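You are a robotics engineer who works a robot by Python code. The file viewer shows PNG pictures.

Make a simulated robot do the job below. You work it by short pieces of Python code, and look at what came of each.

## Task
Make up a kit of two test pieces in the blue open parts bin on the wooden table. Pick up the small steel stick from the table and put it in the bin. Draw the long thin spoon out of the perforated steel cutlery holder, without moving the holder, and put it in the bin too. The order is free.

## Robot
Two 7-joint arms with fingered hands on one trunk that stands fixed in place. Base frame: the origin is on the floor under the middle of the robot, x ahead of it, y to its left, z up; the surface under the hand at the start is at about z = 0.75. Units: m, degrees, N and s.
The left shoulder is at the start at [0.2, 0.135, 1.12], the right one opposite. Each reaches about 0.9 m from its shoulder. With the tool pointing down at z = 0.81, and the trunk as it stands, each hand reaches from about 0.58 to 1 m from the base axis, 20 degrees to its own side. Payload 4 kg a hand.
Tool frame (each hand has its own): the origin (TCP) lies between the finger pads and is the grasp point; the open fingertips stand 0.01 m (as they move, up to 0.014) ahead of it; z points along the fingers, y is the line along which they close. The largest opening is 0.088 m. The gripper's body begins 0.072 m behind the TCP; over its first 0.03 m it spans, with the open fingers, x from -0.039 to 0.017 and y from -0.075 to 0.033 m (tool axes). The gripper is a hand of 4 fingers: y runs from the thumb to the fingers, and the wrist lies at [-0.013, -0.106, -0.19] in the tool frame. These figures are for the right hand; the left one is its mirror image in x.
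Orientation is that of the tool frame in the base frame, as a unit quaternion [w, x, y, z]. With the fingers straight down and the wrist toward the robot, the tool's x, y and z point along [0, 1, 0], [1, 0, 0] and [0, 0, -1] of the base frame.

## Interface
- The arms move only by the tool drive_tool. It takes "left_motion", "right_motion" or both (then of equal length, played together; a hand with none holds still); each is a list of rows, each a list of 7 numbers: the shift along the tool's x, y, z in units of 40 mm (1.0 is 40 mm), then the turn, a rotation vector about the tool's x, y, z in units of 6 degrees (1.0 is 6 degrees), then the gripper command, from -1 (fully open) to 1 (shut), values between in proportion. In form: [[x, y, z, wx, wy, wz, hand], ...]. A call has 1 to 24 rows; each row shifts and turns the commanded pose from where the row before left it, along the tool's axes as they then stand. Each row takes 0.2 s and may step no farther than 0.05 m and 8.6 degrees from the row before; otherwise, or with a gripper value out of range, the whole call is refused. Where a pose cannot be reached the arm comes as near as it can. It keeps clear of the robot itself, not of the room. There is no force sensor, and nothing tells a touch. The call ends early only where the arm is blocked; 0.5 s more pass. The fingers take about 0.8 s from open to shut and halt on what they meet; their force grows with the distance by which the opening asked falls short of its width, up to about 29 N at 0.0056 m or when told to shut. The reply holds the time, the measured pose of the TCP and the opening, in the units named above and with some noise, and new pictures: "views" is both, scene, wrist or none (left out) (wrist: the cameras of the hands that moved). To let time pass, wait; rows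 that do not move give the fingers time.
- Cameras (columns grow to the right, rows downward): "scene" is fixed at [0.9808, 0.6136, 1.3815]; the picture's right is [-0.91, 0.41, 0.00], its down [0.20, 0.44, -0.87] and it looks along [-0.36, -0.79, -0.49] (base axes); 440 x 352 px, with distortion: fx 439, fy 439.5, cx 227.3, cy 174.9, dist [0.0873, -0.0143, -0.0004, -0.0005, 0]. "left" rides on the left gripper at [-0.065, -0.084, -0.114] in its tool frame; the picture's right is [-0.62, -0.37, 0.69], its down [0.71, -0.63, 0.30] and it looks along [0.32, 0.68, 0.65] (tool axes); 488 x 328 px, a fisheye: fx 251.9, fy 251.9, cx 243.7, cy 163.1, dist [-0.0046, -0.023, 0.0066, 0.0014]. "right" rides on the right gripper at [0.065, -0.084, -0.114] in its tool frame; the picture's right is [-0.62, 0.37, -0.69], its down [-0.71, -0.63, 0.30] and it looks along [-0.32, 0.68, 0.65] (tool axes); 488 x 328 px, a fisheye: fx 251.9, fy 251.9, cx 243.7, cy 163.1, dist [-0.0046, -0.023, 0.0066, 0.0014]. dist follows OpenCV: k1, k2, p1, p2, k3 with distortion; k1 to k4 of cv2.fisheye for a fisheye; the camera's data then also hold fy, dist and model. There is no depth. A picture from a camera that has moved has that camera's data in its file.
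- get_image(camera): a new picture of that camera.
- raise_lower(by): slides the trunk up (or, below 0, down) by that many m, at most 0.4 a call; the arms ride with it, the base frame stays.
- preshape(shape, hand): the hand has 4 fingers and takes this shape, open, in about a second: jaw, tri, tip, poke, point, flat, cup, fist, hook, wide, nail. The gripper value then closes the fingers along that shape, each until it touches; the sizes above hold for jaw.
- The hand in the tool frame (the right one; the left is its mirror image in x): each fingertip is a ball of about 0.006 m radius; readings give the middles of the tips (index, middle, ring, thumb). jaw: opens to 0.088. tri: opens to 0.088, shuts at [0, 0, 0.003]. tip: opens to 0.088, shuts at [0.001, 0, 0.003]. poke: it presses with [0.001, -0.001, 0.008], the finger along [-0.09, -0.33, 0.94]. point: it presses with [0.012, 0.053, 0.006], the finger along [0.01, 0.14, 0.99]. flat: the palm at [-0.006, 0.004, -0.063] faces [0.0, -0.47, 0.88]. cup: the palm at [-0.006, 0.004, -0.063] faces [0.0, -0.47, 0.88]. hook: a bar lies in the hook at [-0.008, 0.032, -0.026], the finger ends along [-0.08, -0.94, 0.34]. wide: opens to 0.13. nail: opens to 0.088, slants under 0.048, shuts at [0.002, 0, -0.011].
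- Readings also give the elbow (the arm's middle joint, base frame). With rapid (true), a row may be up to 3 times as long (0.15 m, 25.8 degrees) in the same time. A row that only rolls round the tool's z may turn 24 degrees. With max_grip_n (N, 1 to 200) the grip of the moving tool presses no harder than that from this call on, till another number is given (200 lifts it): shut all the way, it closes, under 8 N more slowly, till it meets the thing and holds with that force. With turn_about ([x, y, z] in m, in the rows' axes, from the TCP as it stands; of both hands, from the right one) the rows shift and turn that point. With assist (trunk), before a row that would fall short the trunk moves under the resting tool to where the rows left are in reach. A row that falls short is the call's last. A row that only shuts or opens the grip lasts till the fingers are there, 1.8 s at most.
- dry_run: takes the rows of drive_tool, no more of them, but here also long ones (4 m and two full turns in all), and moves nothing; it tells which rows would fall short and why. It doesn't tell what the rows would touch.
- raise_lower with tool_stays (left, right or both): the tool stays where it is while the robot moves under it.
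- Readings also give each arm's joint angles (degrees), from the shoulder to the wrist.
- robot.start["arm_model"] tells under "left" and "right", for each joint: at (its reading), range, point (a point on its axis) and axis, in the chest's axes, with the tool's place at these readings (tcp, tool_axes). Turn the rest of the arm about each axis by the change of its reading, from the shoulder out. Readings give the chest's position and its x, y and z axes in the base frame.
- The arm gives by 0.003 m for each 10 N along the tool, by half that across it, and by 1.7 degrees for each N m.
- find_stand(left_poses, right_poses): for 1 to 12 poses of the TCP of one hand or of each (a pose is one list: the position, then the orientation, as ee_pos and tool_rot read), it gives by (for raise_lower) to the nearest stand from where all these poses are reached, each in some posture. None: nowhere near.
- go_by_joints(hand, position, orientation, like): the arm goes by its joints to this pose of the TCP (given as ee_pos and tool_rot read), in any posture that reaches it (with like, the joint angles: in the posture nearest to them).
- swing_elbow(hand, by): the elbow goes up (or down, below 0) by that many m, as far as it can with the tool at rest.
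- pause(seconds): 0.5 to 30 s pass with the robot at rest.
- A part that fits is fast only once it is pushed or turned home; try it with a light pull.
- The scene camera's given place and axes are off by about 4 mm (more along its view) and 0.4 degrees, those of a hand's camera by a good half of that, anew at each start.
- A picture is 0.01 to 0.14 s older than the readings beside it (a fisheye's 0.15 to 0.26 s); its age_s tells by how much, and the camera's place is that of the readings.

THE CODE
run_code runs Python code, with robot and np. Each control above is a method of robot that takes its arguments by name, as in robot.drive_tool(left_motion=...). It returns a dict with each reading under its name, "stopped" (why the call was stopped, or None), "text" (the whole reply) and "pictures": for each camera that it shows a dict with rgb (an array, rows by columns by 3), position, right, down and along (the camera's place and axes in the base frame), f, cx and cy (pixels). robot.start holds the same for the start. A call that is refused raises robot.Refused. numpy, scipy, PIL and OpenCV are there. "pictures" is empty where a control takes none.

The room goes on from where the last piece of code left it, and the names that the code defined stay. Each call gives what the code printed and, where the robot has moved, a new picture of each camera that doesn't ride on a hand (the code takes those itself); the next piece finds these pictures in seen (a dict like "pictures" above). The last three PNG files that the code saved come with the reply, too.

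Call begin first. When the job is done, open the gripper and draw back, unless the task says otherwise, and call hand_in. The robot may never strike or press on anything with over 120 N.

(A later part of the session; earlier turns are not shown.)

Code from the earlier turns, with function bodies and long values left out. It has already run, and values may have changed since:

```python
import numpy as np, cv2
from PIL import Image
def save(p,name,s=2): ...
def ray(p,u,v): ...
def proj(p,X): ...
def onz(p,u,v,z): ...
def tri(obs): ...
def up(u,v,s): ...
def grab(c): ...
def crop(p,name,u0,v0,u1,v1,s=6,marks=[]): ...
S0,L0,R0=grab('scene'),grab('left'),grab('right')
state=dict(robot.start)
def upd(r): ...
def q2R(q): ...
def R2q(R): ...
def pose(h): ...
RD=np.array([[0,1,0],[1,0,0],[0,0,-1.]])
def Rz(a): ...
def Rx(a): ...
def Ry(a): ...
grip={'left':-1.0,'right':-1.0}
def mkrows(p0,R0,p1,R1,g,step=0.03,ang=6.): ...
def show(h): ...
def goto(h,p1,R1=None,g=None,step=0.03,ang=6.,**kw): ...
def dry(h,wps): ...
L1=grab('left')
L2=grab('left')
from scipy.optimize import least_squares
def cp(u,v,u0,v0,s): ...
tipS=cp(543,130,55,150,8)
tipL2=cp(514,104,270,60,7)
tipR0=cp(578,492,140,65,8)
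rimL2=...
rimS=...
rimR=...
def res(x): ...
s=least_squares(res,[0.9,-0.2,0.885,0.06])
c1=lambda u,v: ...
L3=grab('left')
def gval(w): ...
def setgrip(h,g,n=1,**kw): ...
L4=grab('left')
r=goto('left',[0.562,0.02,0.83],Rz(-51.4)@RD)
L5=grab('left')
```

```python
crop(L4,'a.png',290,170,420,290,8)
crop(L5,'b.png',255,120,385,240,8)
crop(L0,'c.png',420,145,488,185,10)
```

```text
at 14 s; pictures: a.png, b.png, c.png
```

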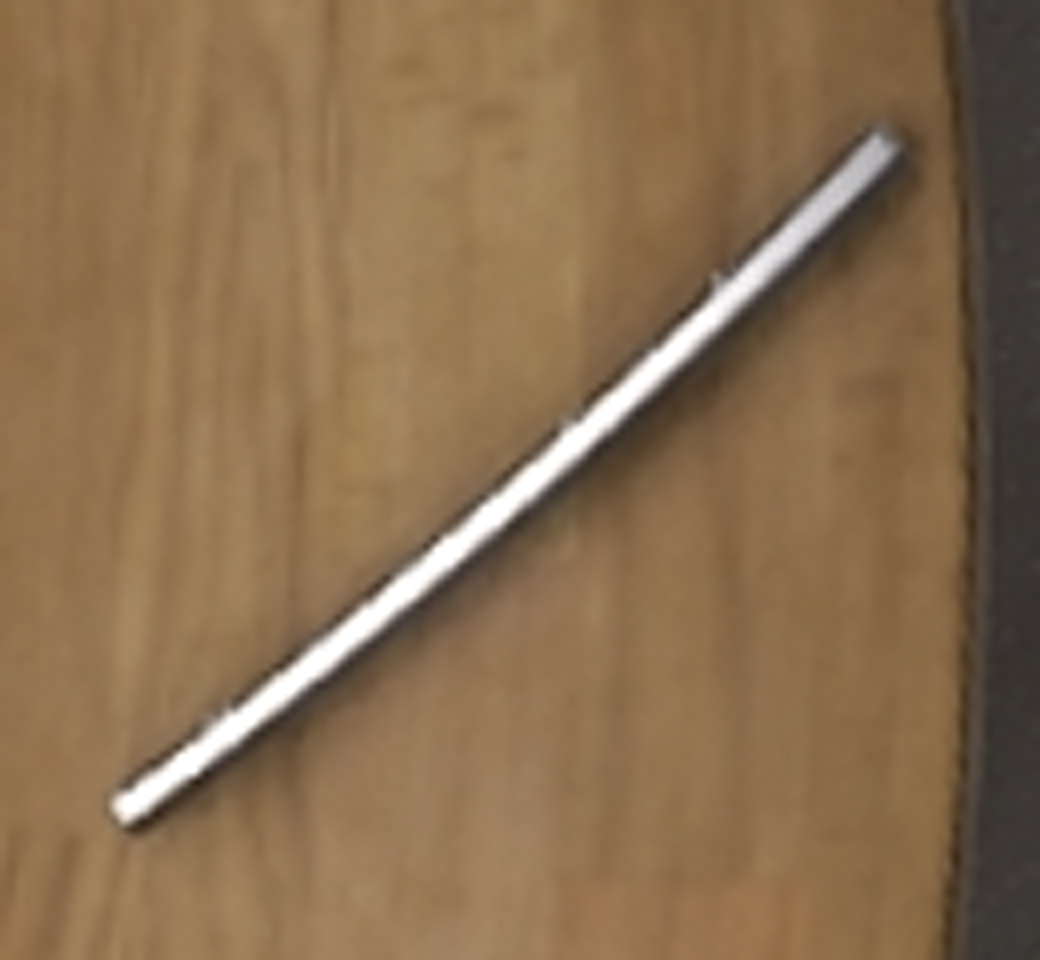

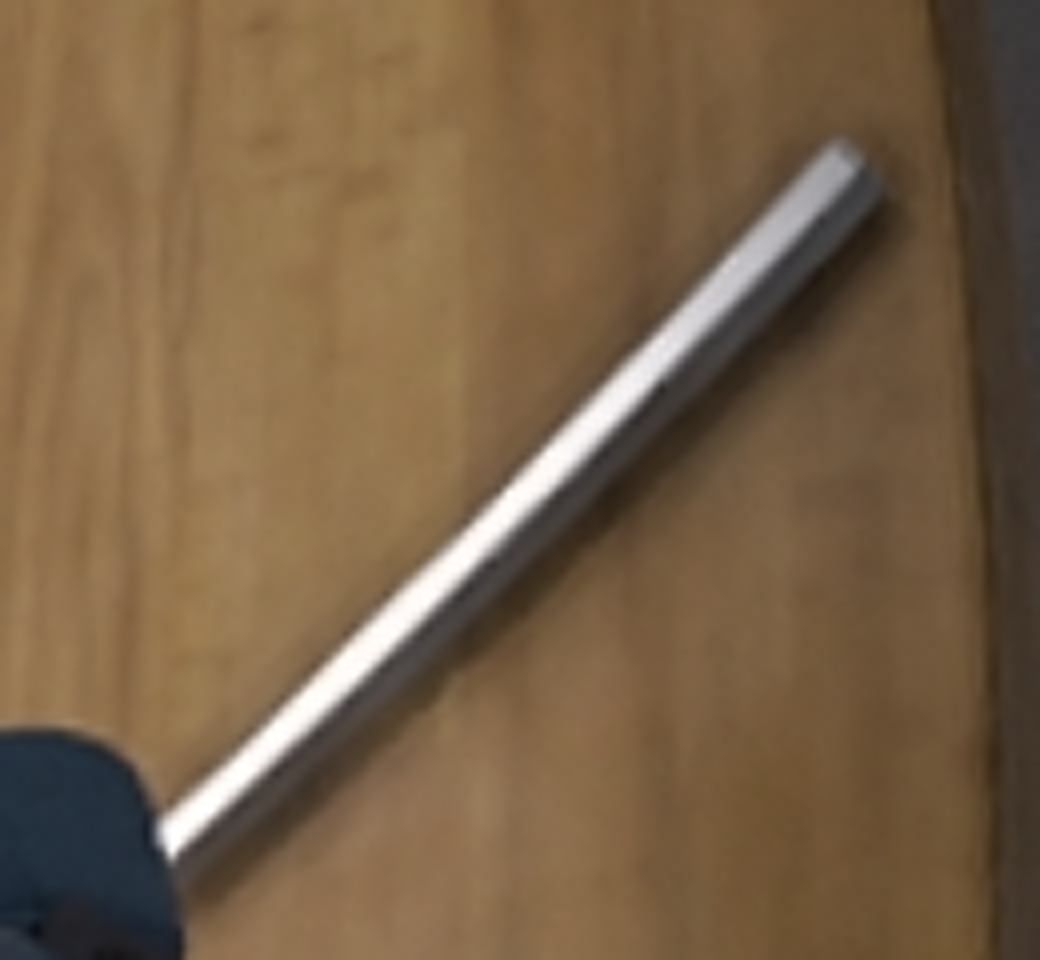

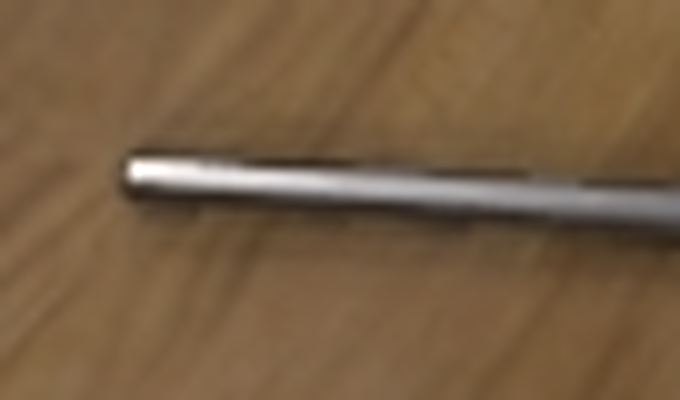

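```python
def projN(p,X):
    d=X-p['position']; c=np.stack([d@p['right'],d@p['down'],d@p['along']],-1)
    if p['model']=='fisheye':
        r=np.hypot(c[...,0],c[...,1]); t=np.arctan2(r,c[...,2]); k=p['dist']; td=t*(1+k[0]*t**2+k[1]*t**4+k[2]*t**6+k[3]*t**8)
        return p['cx']+p['f']*td*c[...,0]/r,p['cy']+p['fy']*td*c[...,1]/r
    x=c[...,0]/c[...,2];y=c[...,1]/c[...,2];r2=x*x+y*y;k=p['dist'];f=1+k[0]*r2+k[1]*r2*r2
    return p['cx']+p['f']*(x*f+2*k[2]*x*y+k[3]*(r2+2*x*x)),p['cy']+p['fy']*(y*f+k[2]*(r2+2*y*y)+2*k[3]*x*y)
def ortho(p,x0,x1,y0,y1,z,res=0.0005):
    xs=np.arange(x1,x0,-res);ys=np.arange(y1,y0,-res)
    X=np.stack(list(np.meshgrid(xs,ys,indexing='ij'))+[np.full((len(xs),len(ys)),z)],-1)
    u,v=projN(p,X)
    return cv2.remap(np.asarray(p['rgb']).astype(np.uint8),u.astype(np.float32),v.astype(np.float32),cv2.INTER_CUBIC)
def hp(a):
    g=a.astype(np.float32).mean(-1); return cv2.GaussianBlur(g,(0,0),1)-cv2.GaussianBlur(g,(0,0),10)
def ncc(a,b): a=a-a.mean();b=b-b.mean(); return (a*b).sum()/np.sqrt((a*a).sum()*(b*b).sum())
for pa,pb,box in [(L4,L5,(0.54,0.68,-0.25,-0.06)),(L4,L2,(0.66,0.8,-0.35,-0.12)),(L4,R0,(0.54,0.72,-0.3,-0.06)),(L4,S0,(0.54,0.72,-0.3,-0.06))]:
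    zs=np.arange(0.74,0.765,0.0005); sc=[ncc(hp(ortho(pa,*box,z,0.001)),hp(ortho(pb,*box,z,0.001))) for z in zs]
    print(zs[np.argmax(sc)],max(sc))
b4=cp(893,137,290,170,8); b5=cp(862,162,255,120,8); a4=cp(121,812,290,170,8); a0=cp(125,176,420,145,10)
print(tri([(L4,*b4),(L5,*b5)]),tri([(L4,*a4),(L0,*a0)]))
for z in [0.754,0.756,0.758]: print(onz(L4,*a4,z),onz(L4,*b4,z),onz(L5,*b5,z),onz(L5,*cp(168,850,255,120,8),z))
Image.fromarray(np.hstack([ortho(p,0.49,0.67,-0.08,0.08,0.756,0.0004) for p in (L4,L5,S0)])).save('a.png')
```

```text
0.748499999999999 0.9855993
0.748999999999999 0.5100728
0.7544999999999984 0.93167484
0.749499999999999 0.8560676
(array([ 0.5174, -0.053 ,  0.7478]), [array([-0.2,  0.2]), array([ 0.2, -0.2])]) (array([0.6435, 0.0485, 0.7474]), [array([0.8, 0.9]), array([-0. , -0.9])])
[0.641  0.0468 0.754 ] [ 0.5162 -0.0515  0.754 ] [ 0.5157 -0.0498  0.754 ] [0.6033 0.0183 0.754 ]
[0.6399 0.0467 0.756 ] [ 0.5159 -0.051   0.756 ] [ 0.5151 -0.0488  0.756 ] [0.6018 0.0186 0.756 ]
[0.6387 0.0465 0.758 ] [ 0.5156 -0.0505  0.758 ] [ 0.5145 -0.0478  0.758 ] [0.6003 0.0189 0.758 ]
at 14 s; pictures: a.png
```

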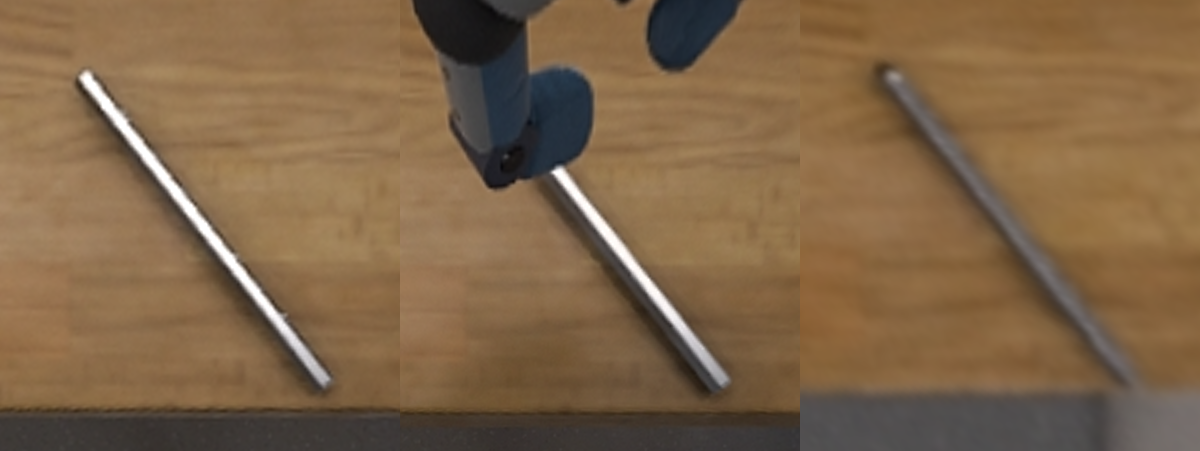

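```python
def nrm(v): v=np.array(v,float); return v/np.linalg.norm(v)
Pc=np.array([0.70,0.15,1.08])
xa=nrm(S0['position']-Pc); ya=nrm(np.cross([0,0,-1],xa)); za=np.cross(xa,ya)
Rs=np.c_[xa,ya,za]; Ps=Pc+Rs@[0,0.03,0.08]
print(Rs,Ps)
dry('left',[([0.575,0.03,0.98],Rz(-51.4)@RD),(Ps,Rs)])
goto('left',[0.575,0.03,0.98]); goto('left',Ps,Rs); show('left')
def toolview(p,h,name,plane='yz',off=0.0):
    P,R=pose(h); res=0.0003
    a=np.arange(-0.19,0.10,res); b=np.arange(-0.26,0.03,res)
    A,B=np.meshgrid(a,b)
    T=np.stack([np.full_like(A,off),A,B],-1) if plane=='yz' else np.stack([A+0.045,np.full_like(A,off),B],-1)
    u,v=projN(p,P+T@R.T)
    im=cv2.remap(np.asarray(p['rgb']).astype(np.uint8),u.astype(np.float32),v.astype(np.float32),cv2.INTER_CUBIC)
    sh=0 if plane=='yz' else 0.045
    for k in np.arange(-0.26,0.15,0.02):
        i=int(round((k-sh+0.19)/res)); j=int(round((k+0.26)/res))
        col=(255,0,0) if abs(k)<1e-6 else (0,255,0)
        if 0<=i<im.shape[1]: im[::4,i]=col; cv2.putText(im,'%d'%round(k*1000),(i+2,14),0,0.45,(255,255,0),1)
        if 0<=j<im.shape[0]: im[j,::4]=col; cv2.putText(im,'%d'%round(k*1000),(2,j-2),0,0.45,(255,255,0),1)
    Image.fromarray(im).save(name)
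upd(robot.pause(seconds=0.5)); S1=grab('scene'); toolview(S1,'left','a.png')
upd(robot.preshape(shape='tri',hand='left')); setgrip('left',gval(0.02),3); upd(robot.pause(seconds=0.5)); S2=grab('scene'); toolview(S2,'left','b.png')
upd(robot.preshape(shape='tip',hand='left')); setgrip('left',gval(0.02),3); upd(robot.pause(seconds=0.5)); S3=grab('scene'); toolview(S3,'left','c.png')
```

```text
[[ 0.4527  0.8553  0.2518]
 [ 0.7475 -0.5181  0.4158]
 [ 0.4861  0.     -0.8739]] [0.7458 0.1677 1.0101]
3 every row is in reach
left fingertips at the last pose, as now bent (base frame): [[0.757, 0.153, 1.018], [0.737, 0.158, 1.048], [0.739, 0.167, 1.061], [0.729, 0.17, 1.02]]
err mm [ 1.4  0.1 -1.6] deg [0. 0. 0.]
err mm [ 0.8 -1.1  3.2] deg [ 0.2 -0.2 -0. ]
left p [0.7466 0.1666 1.0133] x [0.451 0.746 0.49 ] y [ 0.855 -0.518  0.001] z [ 0.255  0.419 -0.872] w 0.0198 j [36.5, 34.1, 43.3, 117.7, 54.7, -21.9, -110.3] elb [0.3948, 0.2493, 1.4001] chest [0.2008, -0.0006, 1.1202]
w 0.0216 [[-0.0069, 0.0165, 0.0032], [0.0074, 0.016, 0.0045], [0.021, -0.0057, -0.0466], [-0.0001, -0.0163, 0.0023]]
w 0.0175 [[-0.0006, 0.0146, 0.0025], [0.0068, -0.0036, -0.0391], [0.021, -0.0057, -0.0474], [0.0, -0.0156, 0.0027]]
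at 25 s; pictures: scene, a.png, b.png, c.png
```

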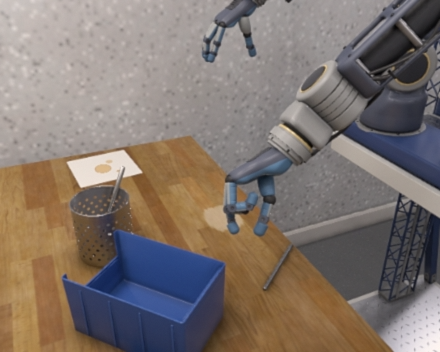

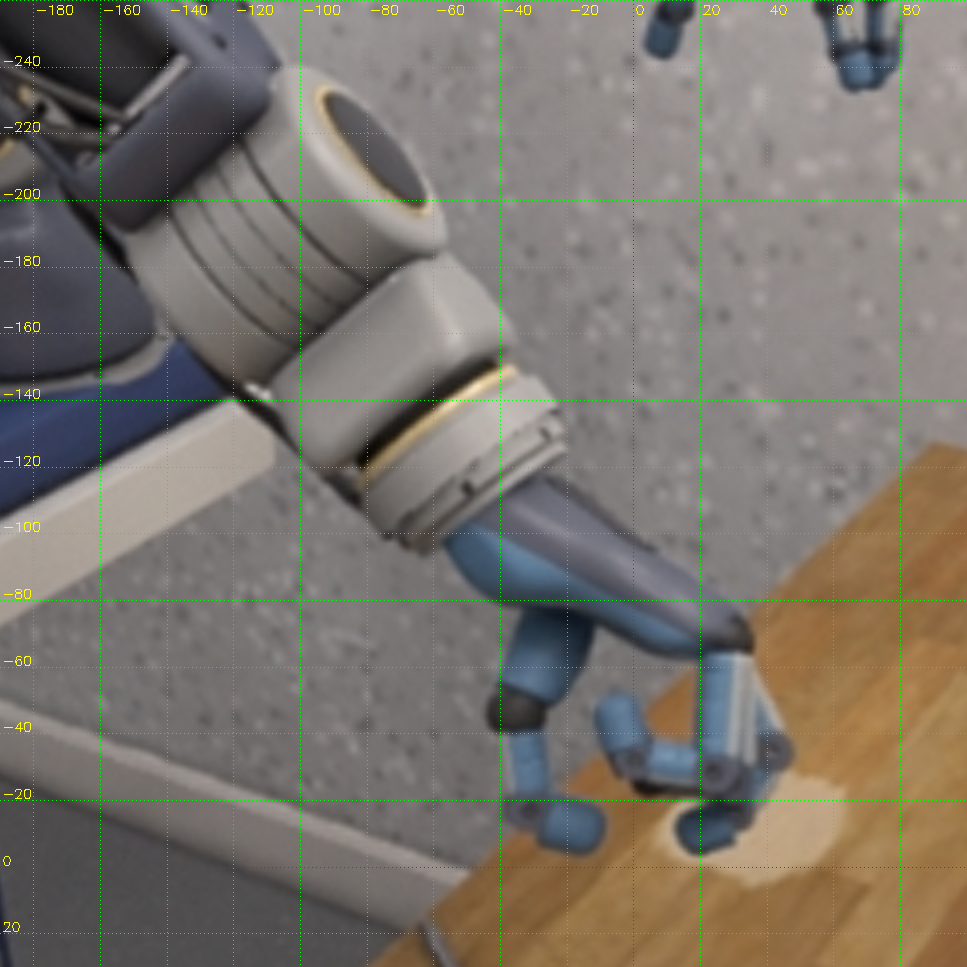

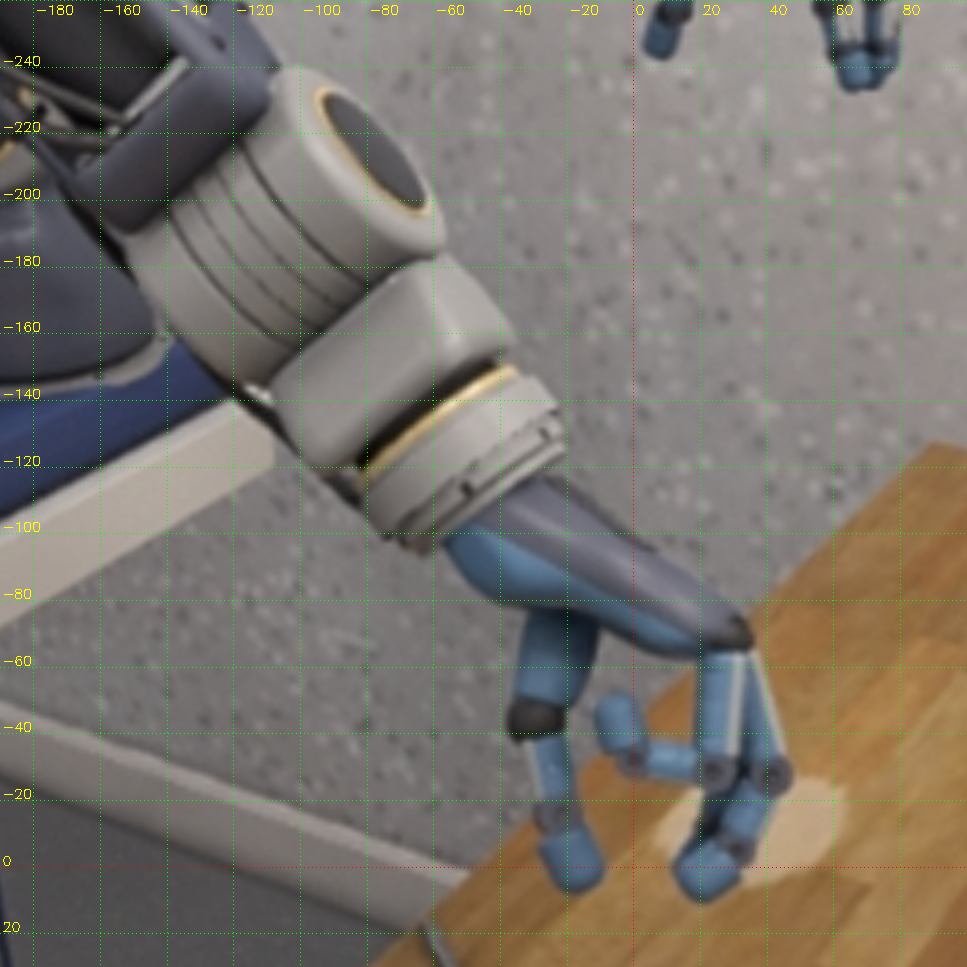

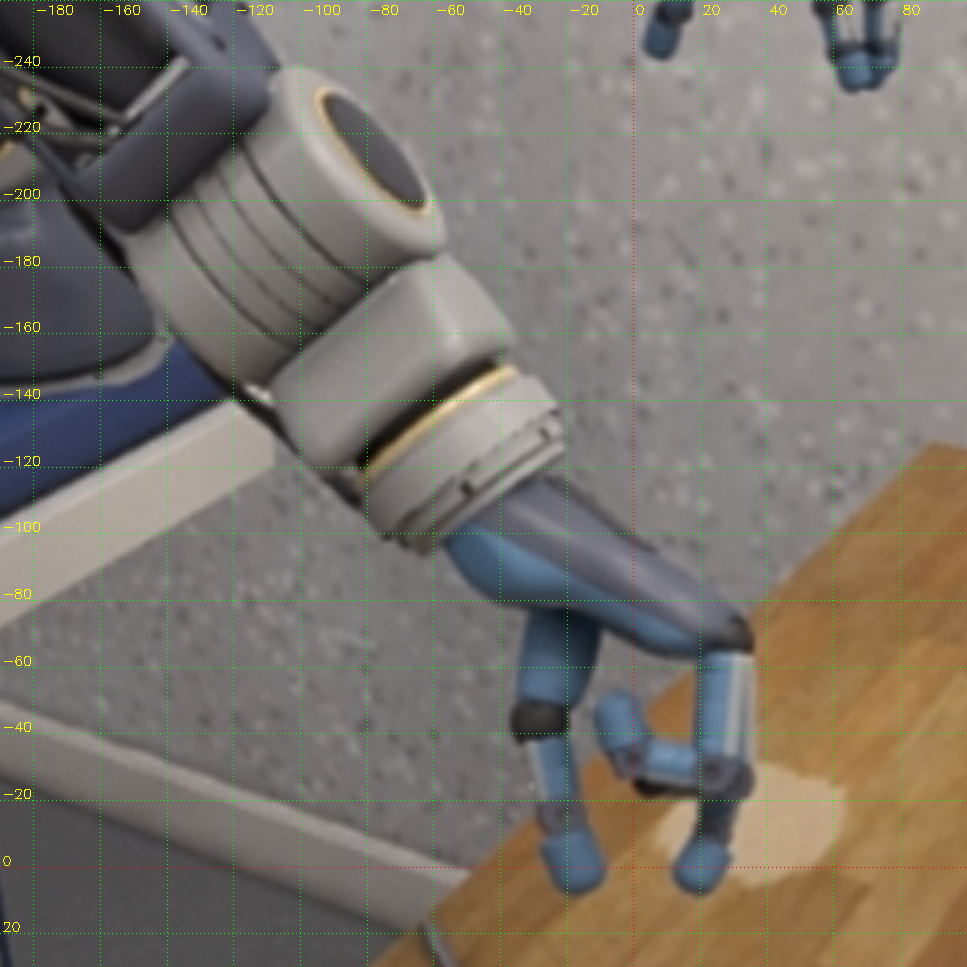

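```python
Rst=Rz(-52.0)@RD
C=np.array([0.5785,-0.002,0.7535])
goto('left',[0.60,0.04,0.97],Rz(-45)@RD)
upd(robot.preshape(shape='nail',hand='left')); setgrip('left',gval(0.02),3)
T=C+0.0025*Rst[:,0]
goto('left',[T[0],T[1],0.83],Rst)
goto('left',[T[0],T[1],0.775],Rst,step=0.012)
goto('left',[T[0],T[1],0.768],Rst,step=0.012); show('left'); print(state['left_fingertips'])
upd(robot.pause(seconds=0.5))
L6=grab('left'); S6=grab('scene')
def tips(h):
    p,R=pose(h); return p+np.array(state[h+'_fingertips'])@R.T
A=np.array([0.641,0.0468,0.7535]);B=np.array([0.516,-0.0508,0.7535])
tp=tips('left'); print(tp)
crop(L6,'a.png',180,90,380,280,5,marks=[A,B,C,(B+C)/2,tp[0],tp[3]])
crop(S6,'b.png',240,200,340,300,8,marks=[A,B,C,tp[0],tp[3]])
```

```text
err mm [-0.8  1.7 -2.7] deg [0.  0.  0.2]
w 0.0186 [[-0.0024, 0.0152, -0.01], [0.0069, -0.0029, -0.0402], [0.021, -0.0057, -0.0474], [-0.0018, -0.0166, -0.0113]]
err mm [-0.4 -0.  -0.7] deg [0.1 0.1 0.1]
err mm [-0.2 -0.7  2.1] deg [0.1 0.1 0.1]
err mm [ 1.4 -0.   0.7] deg [-0.3 -0.3 -0.6]
left p [ 0.5819 -0.0005  0.7687] x [0.794 0.608 0.002] y [ 0.608 -0.794  0.007] z [ 0.006 -0.004 -1.   ] w 0.0187 j [40.3, 81.3, 51.2, 128.0, 25.7, -31.9, -107.2] elb [0.4903, 0.3477, 1.1545] chest [0.2019, -0.0001, 1.1208]
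[[-0.0024, 0.0161, -0.0104], [0.0075, -0.0028, -0.039], [0.021, -0.0057, -0.0474], [-0.0018, -0.0166, -0.0113]]
[[ 0.5898 -0.015   0.7796]
 [ 0.586   0.0061  0.8081]
 [ 0.5948  0.0167  0.8165]
 [ 0.5704  0.0113  0.7803]]
at 33 s; pictures: scene, a.png, b.png
```

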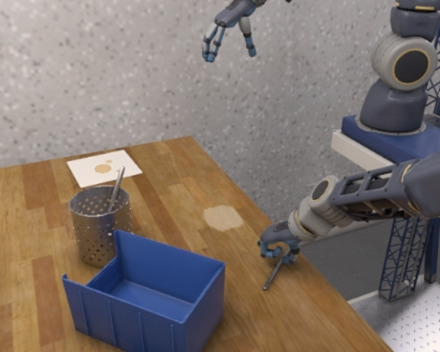

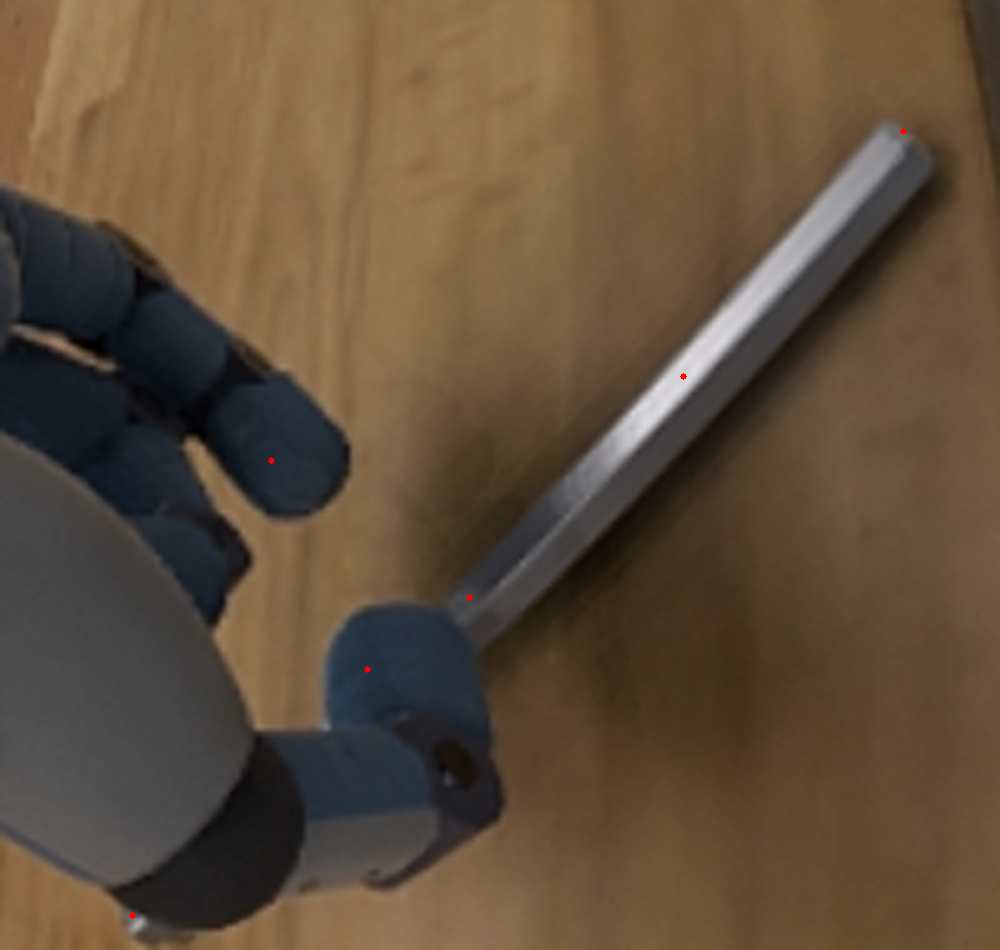

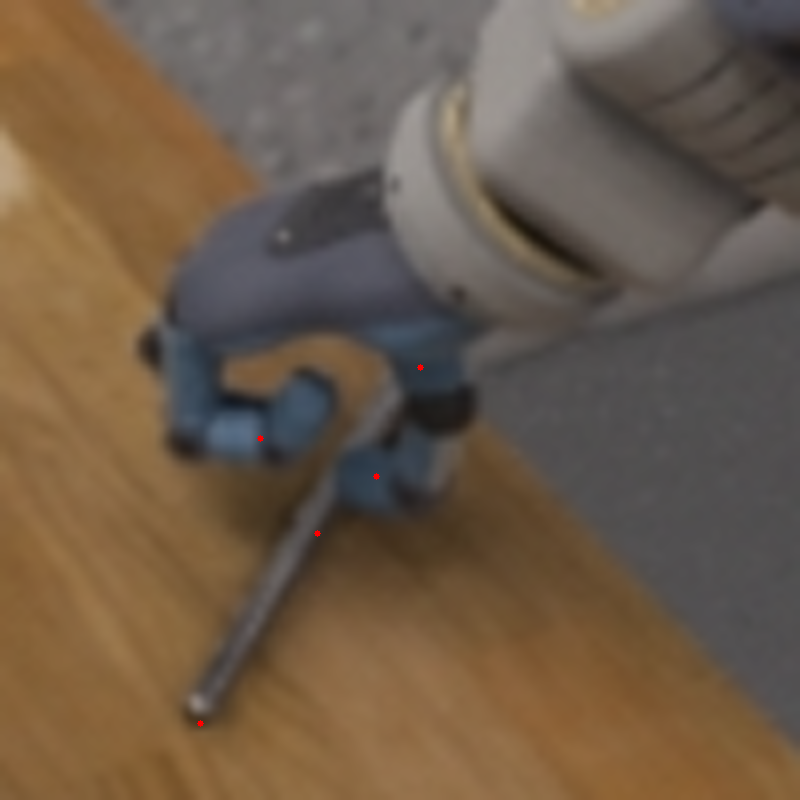

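```python
T2=T-0.0005*Rst[:,1]
goto('left',[T2[0],T2[1],0.757],Rst,step=0.006); print(state['left_fingertips'])
goto('left',[T2[0],T2[1],0.749],Rst,step=0.004); print(state['left_fingertips'])
upd(robot.pause(seconds=0.5)); show('left')
L7=grab('left'); S7=grab('scene'); tp=tips('left'); print(tp)
crop(L7,'a.png',180,90,380,280,5,marks=[A,B,C,(B+C)/2,tp[0],tp[3]])
crop(S7,'b.png',240,200,340,300,8)
```

```text
err mm [ 0.4  0.2 -1.5] deg [ 0.1  0.1 -0.1]
[[-0.0024, 0.0161, -0.0104], [0.0075, -0.0028, -0.039], [0.021, -0.0057, -0.0474], [-0.0018, -0.0166, -0.0113]]
err mm [-1.1 -0.6 -0.2] deg [0.  0.3 0.5]
[[-0.0024, 0.0161, -0.0104], [0.0075, -0.0028, -0.039], [0.021, -0.0057, -0.0474], [-0.0018, -0.0166, -0.0113]]
left p [ 0.579  -0.0008  0.7489] x [ 0.782  0.623 -0.003] y [ 0.623 -0.782 -0.003] z [-0.004  0.001 -1.   ] w 0.0187 j [39.9, 83.9, 50.0, 126.8, 23.9, -33.1, -106.4] elb [0.4948, 0.3438, 1.1389] chest [0.2019, -0.0001, 1.1208]
[[ 0.5872 -0.0149  0.7593]
 [ 0.5833  0.006   0.7879]
 [ 0.5921  0.0167  0.7963]
 [ 0.5673  0.0111  0.7603]]
at 36 s; pictures: scene, a.png, b.png
```

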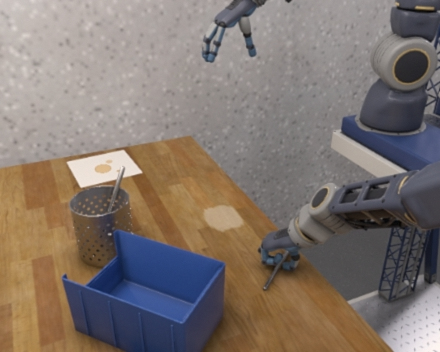

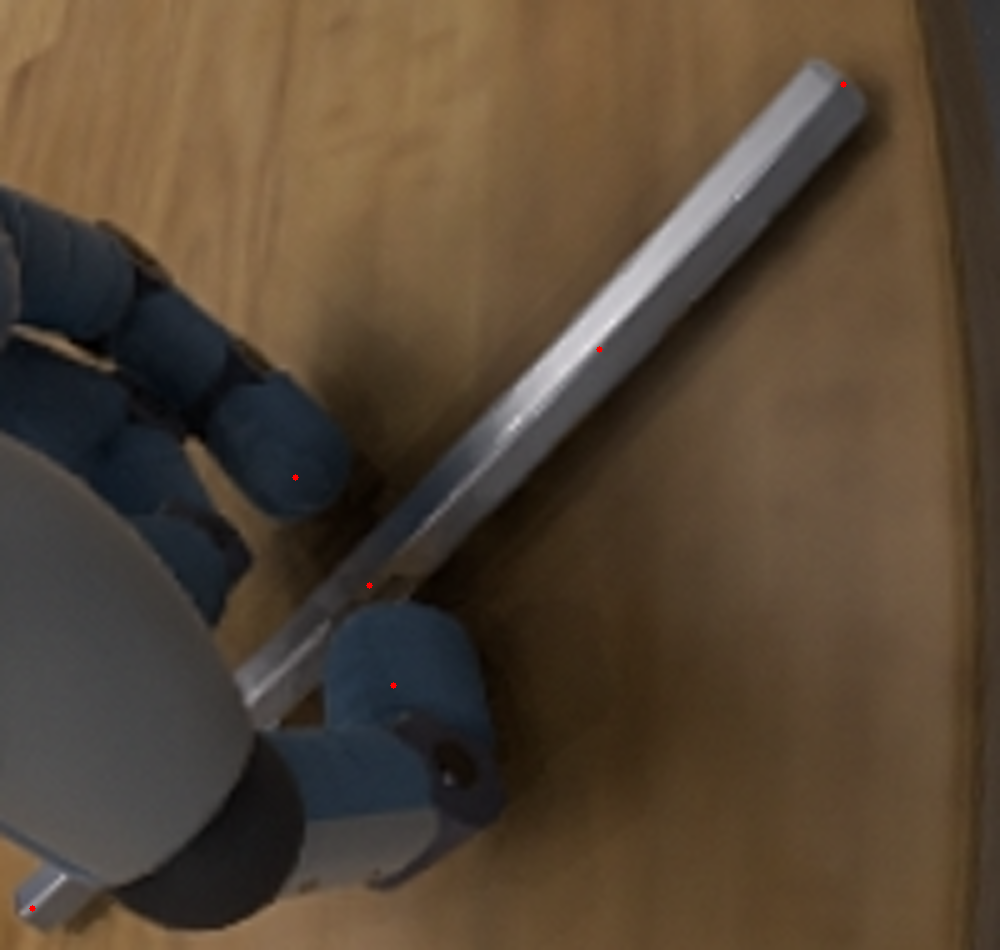

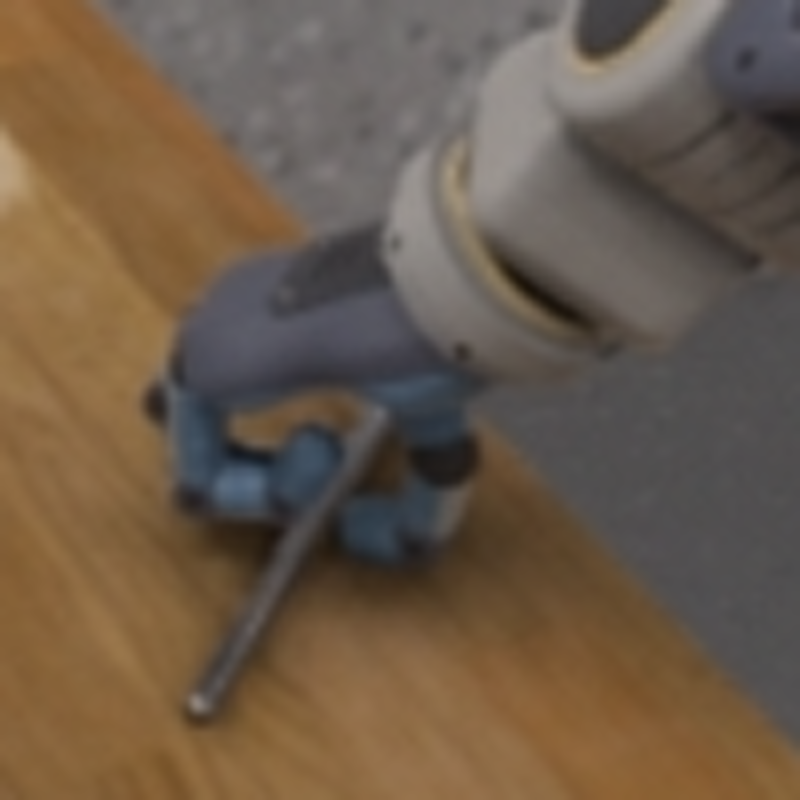

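```python
def camtool(p,h):
    P,R=pose(h); return R.T@(p['position']-P),R.T@p['along']
for i in range(3):
    upd(robot.pause(seconds=0.5)); l=grab('left'); print(state['left_ee_pos'],state['left_tool_rot'],l['position'],camtool(l,'left'))
print(L6['position'],L7['position'],L6['along'],L7['along'])
def rel(h,d,n=1,g=None,**kw):
    P,R=pose(h)
    if g is not None: grip[h]=g
    r=upd(robot.drive_tool(**{h+'_motion':[[float(x) for x in np.r_[R.T@np.array(d,float)/n/0.04,0,0,0,grip[h]]]]*n},**kw))
    print('moved mm',((pose(h)[0]-P)*1000).round(1),'at',pose(h)[0],'w',state[h+'_grip_width'],state[h+'_fingertips']); return r
rel('left',[0.0005,0.0005,-0.002]); rel('left',[0,0,-0.002]); 
```

```text
[0.579, -0.0008, 0.7489] [-0.001, 0.944, 0.33, -0.002] [0.4772 0.0237 0.8634] (array([-0.0647, -0.083 , -0.114 ]), array([0.3253, 0.6838, 0.6532]))
[0.579, -0.0008, 0.7489] [-0.001, 0.944, 0.33, -0.002] [0.4772 0.0237 0.8634] (array([-0.0647, -0.083 , -0.114 ]), array([0.3253, 0.6838, 0.6531]))
[0.579, -0.0008, 0.7489] [-0.001, 0.944, 0.33, -0.002] [0.4772 0.0237 0.8634] (array([-0.0647, -0.083 , -0.114 ]), array([0.3253, 0.6838, 0.6531]))
[0.4787 0.0275 0.8791] [0.4772 0.0237 0.8634] [ 0.6775 -0.3476 -0.6482] [ 0.6776 -0.3318 -0.6563]
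moved mm [ 1.6  1.2 -0.7] at [0.5806 0.0004 0.7482] w 0.0187 [[-0.0024, 0.0161, -0.0104], [0.0075, -0.0028, -0.039], [0.021, -0.0057, -0.0474], [-0.0018, -0.0166, -0.0113]]
moved mm [-1.4  0.1 -2.2] at [0.5792 0.0005 0.746 ] w 0.0187 [[-0.0024, 0.0161, -0.0104], [0.0075, -0.0028, -0.039], [0.021, -0.0057, -0.0474], [-0.0018, -0.0166, -0.0113]]
at 38 s; pictures: scene
```

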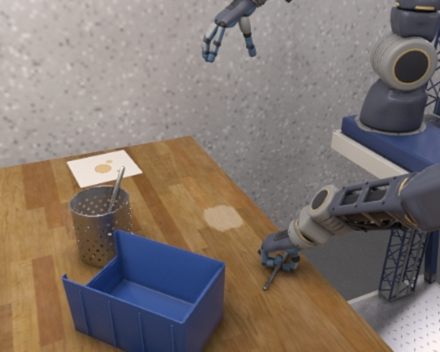

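```python
L8=grab('left')
rel('left',[0,0,-0.002]); show('left')
upd(robot.pause(seconds=0.5))
L9=grab('left'); S9=grab('scene')
crop(L8,'a.png',180,90,380,280,5)
crop(L9,'b.png',180,90,380,280,5)
crop(S9,'c.png',240,200,340,300,8)
```

```text
moved mm [ 0.7  1.1 -1.2] at [0.5799 0.0016 0.7448] w 0.0193 [[-0.0013, 0.0153, -0.011], [0.0075, -0.0028, -0.039], [0.021, -0.0057, -0.0474], [-0.0018, -0.0166, -0.0113]]
left p [0.5799 0.0016 0.7448] x [ 0.782  0.623 -0.004] y [ 0.623 -0.782 -0.001] z [-0.004 -0.001 -1.   ] w 0.0193 j [40.0, 84.5, 49.6, 126.3, 23.3, -33.0, -106.4] elb [0.4957, 0.3434, 1.1346] chest [0.2019, -0.0001, 1.1209]
at 39 s; pictures: scene, a.png, b.png, c.png
```

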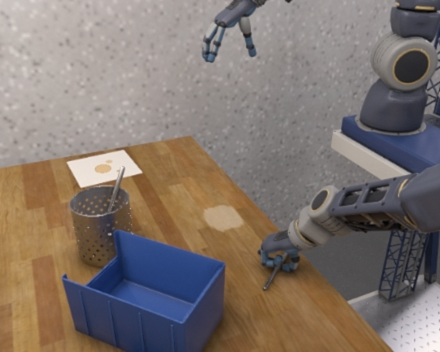

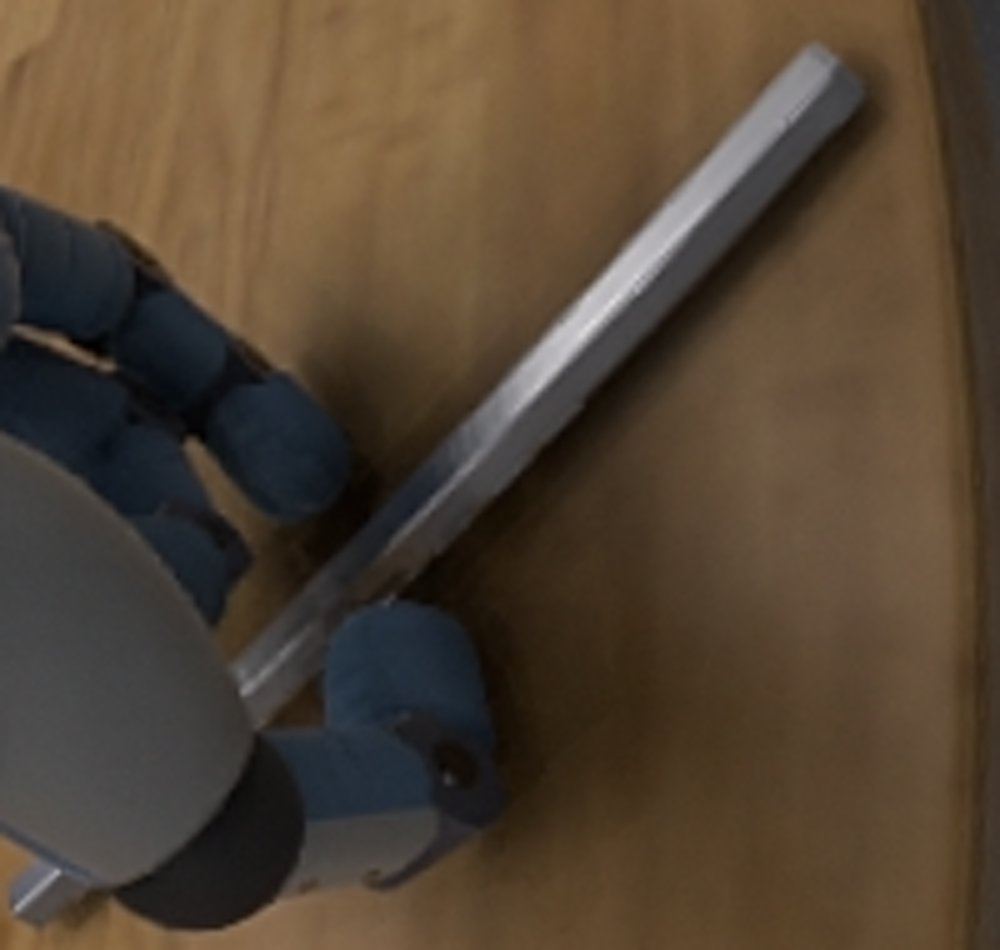

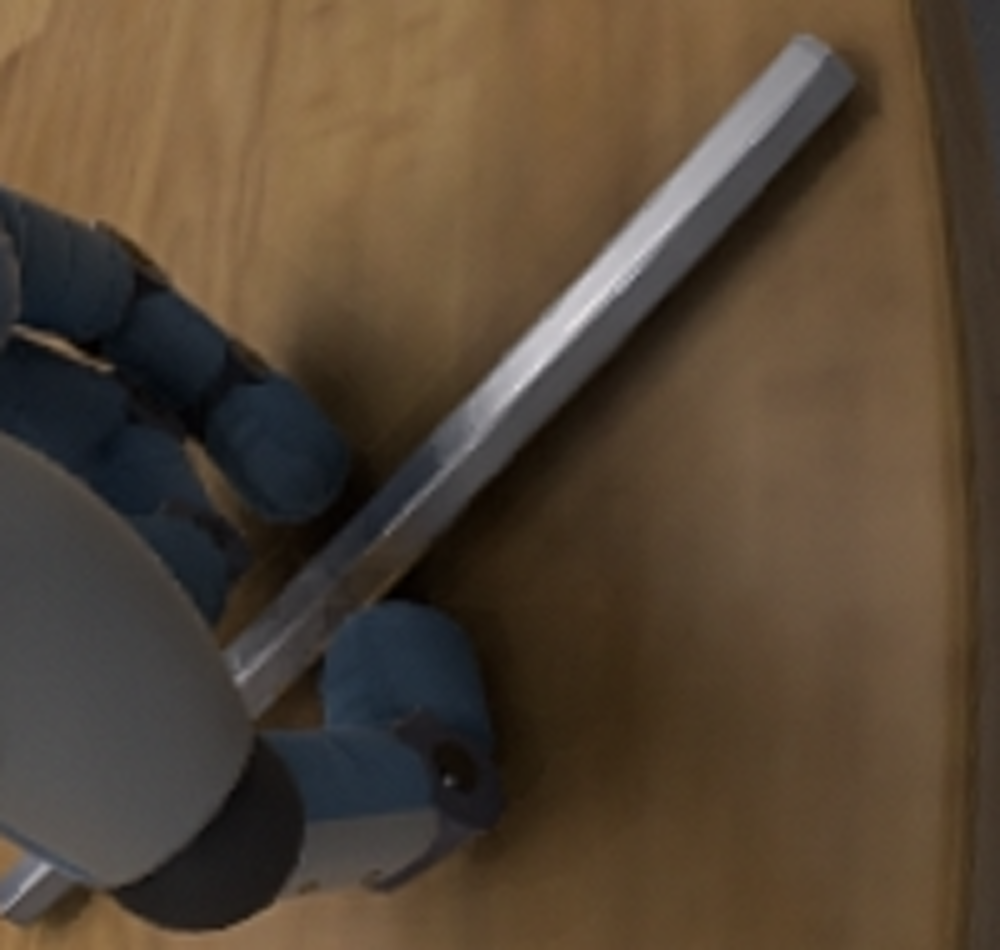

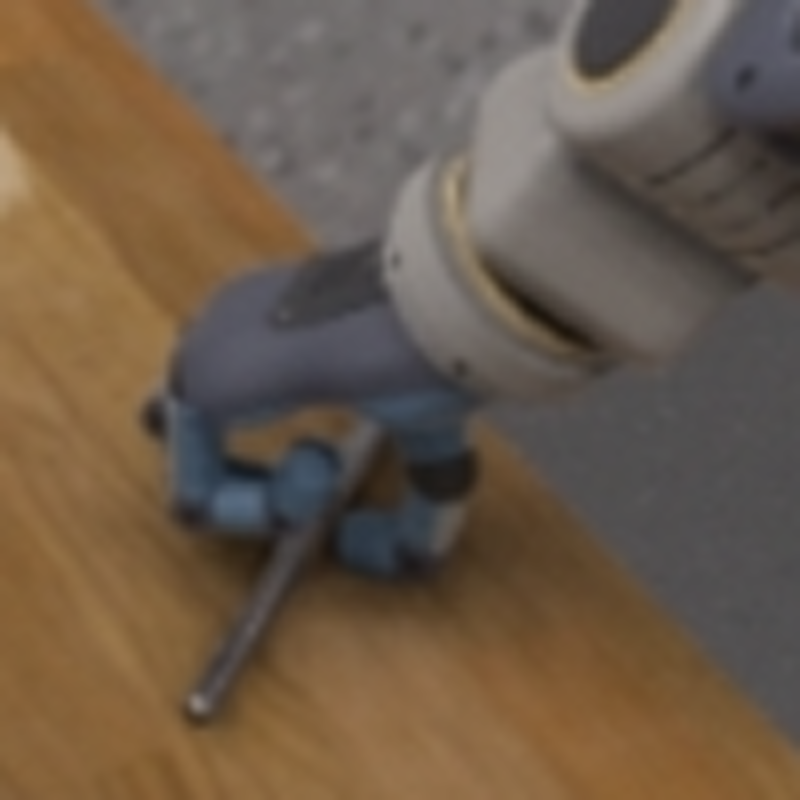

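```python
setgrip('left',1.0,1,max_grip_n=5)
L10=grab('left')
rel('left',[0,0,0.024],3)
upd(robot.pause(seconds=0.5))
L11=grab('left'); S11=grab('scene')
crop(L10,'a.png',160,80,380,300,4)
crop(L11,'b.png',160,80,380,300,4)
crop(S11,'c.png',240,200,340,300,8)
```

```text
w 0.0098 [[-0.003, 0.0087, -0.0117], [0.0075, -0.0028, -0.039], [0.021, -0.0057, -0.0474], [-0.0025, -0.012, -0.0113]]
moved mm [ 1.8  1.5 23.3] at [0.5812 0.0019 0.7676] w 0.0001 [[-0.0031, 0.0034, -0.0103], [0.0075, -0.0031, -0.0401], [0.021, -0.0057, -0.0474], [-0.0019, -0.0068, -0.0103]]
at 42 s; pictures: scene, a.png, b.png, c.png
```

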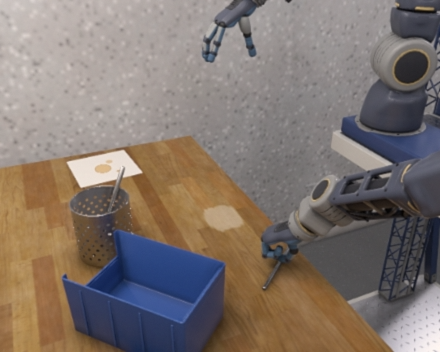

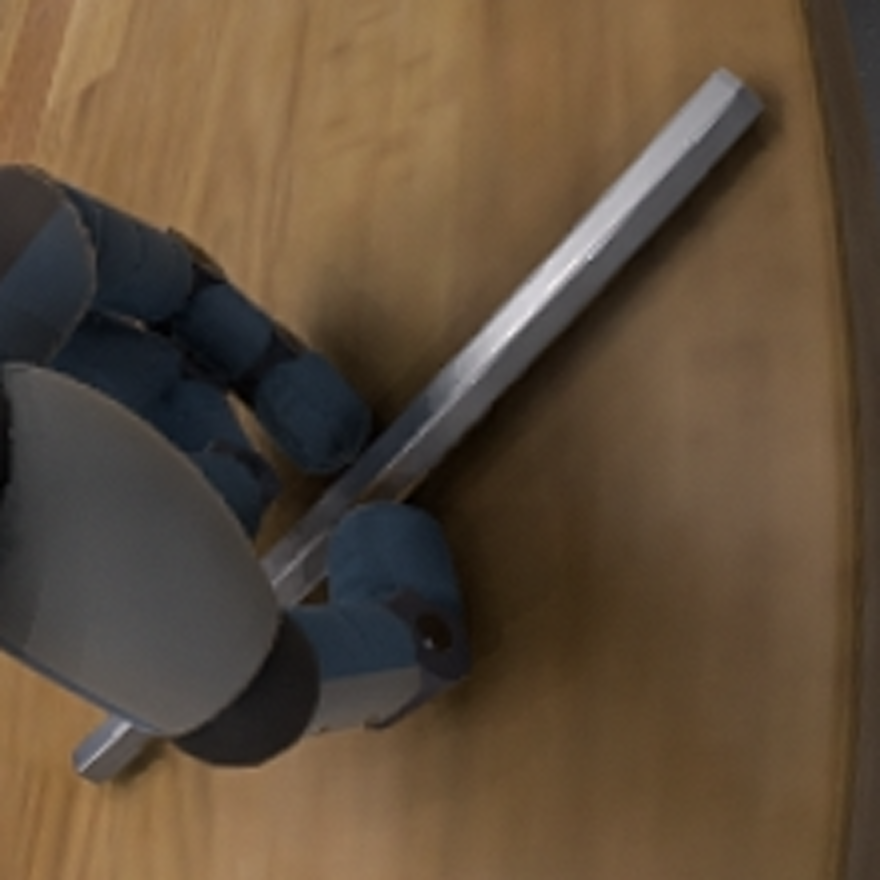

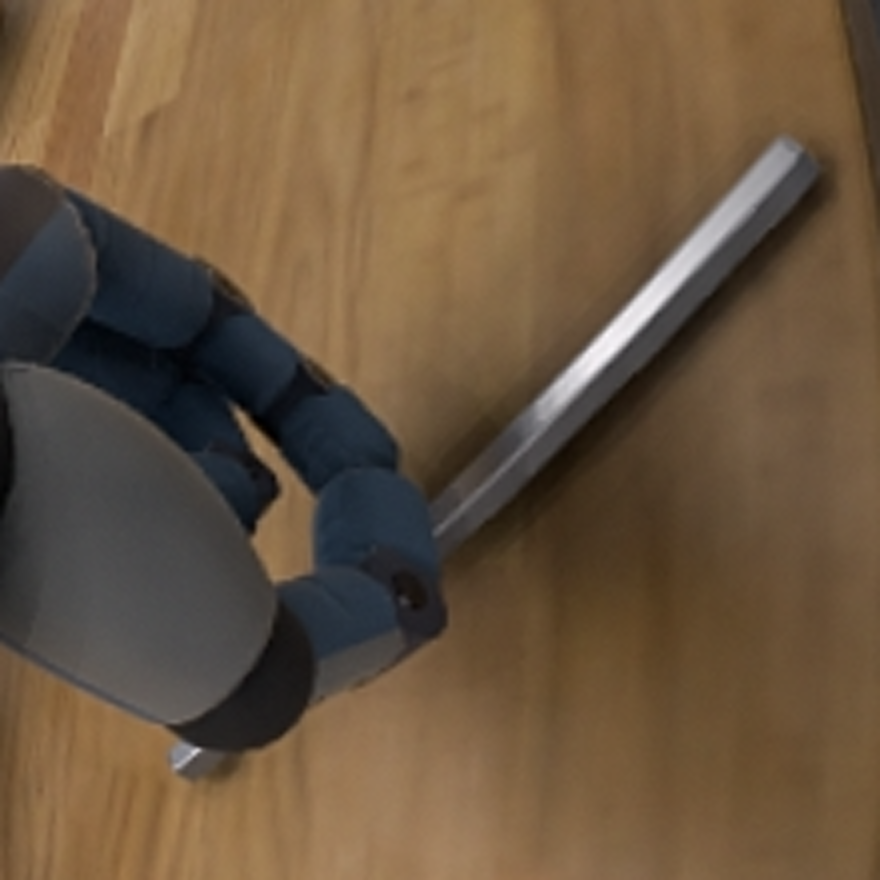

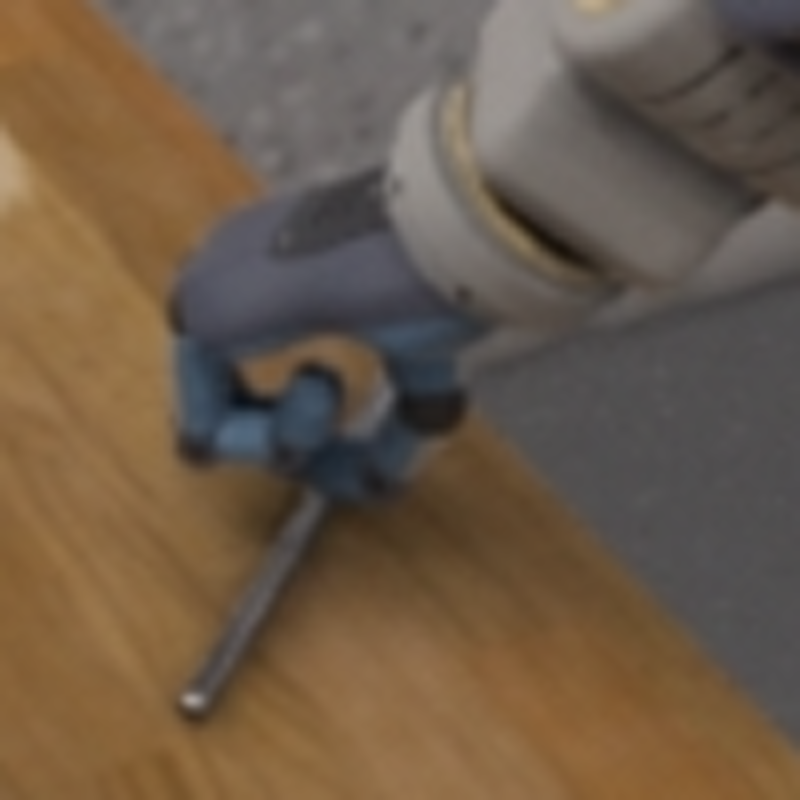

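```python
setgrip('left',gval(0.02),2)
upd(robot.pause(seconds=0.5)); show('left')
L12=grab('left'); S12=grab('scene')
print(camtool(L12,'left'))
crop(L12,'a.png',180,90,380,290,5,marks=[A,B,C,(B+C)/2])
Image.fromarray(np.hstack([ortho(p,0.49,0.67,-0.08,0.08,0.7535,0.0003) for p in (L7,L12)])).save('b.png')
```

```text
w 0.0202 [[-0.0021, 0.0157, -0.0095], [0.0069, -0.0026, -0.04], [0.021, -0.0055, -0.0479], [-0.0021, -0.017, -0.0121]]
left p [0.5812 0.0019 0.7674] x [ 0.782  0.623 -0.003] y [ 0.623 -0.782 -0.003] z [-0.004  0.001 -1.   ] w 0.0202 j [40.3, 81.1, 51.4, 128.3, 26.6, -32.6, -106.8] elb [0.4905, 0.3427, 1.1505] chest [0.2017, -0.0007, 1.1197]
(array([-0.0664, -0.0837, -0.1122]), array([0.3237, 0.6843, 0.6535]))
at 43 s; pictures: scene, a.png, b.png
```

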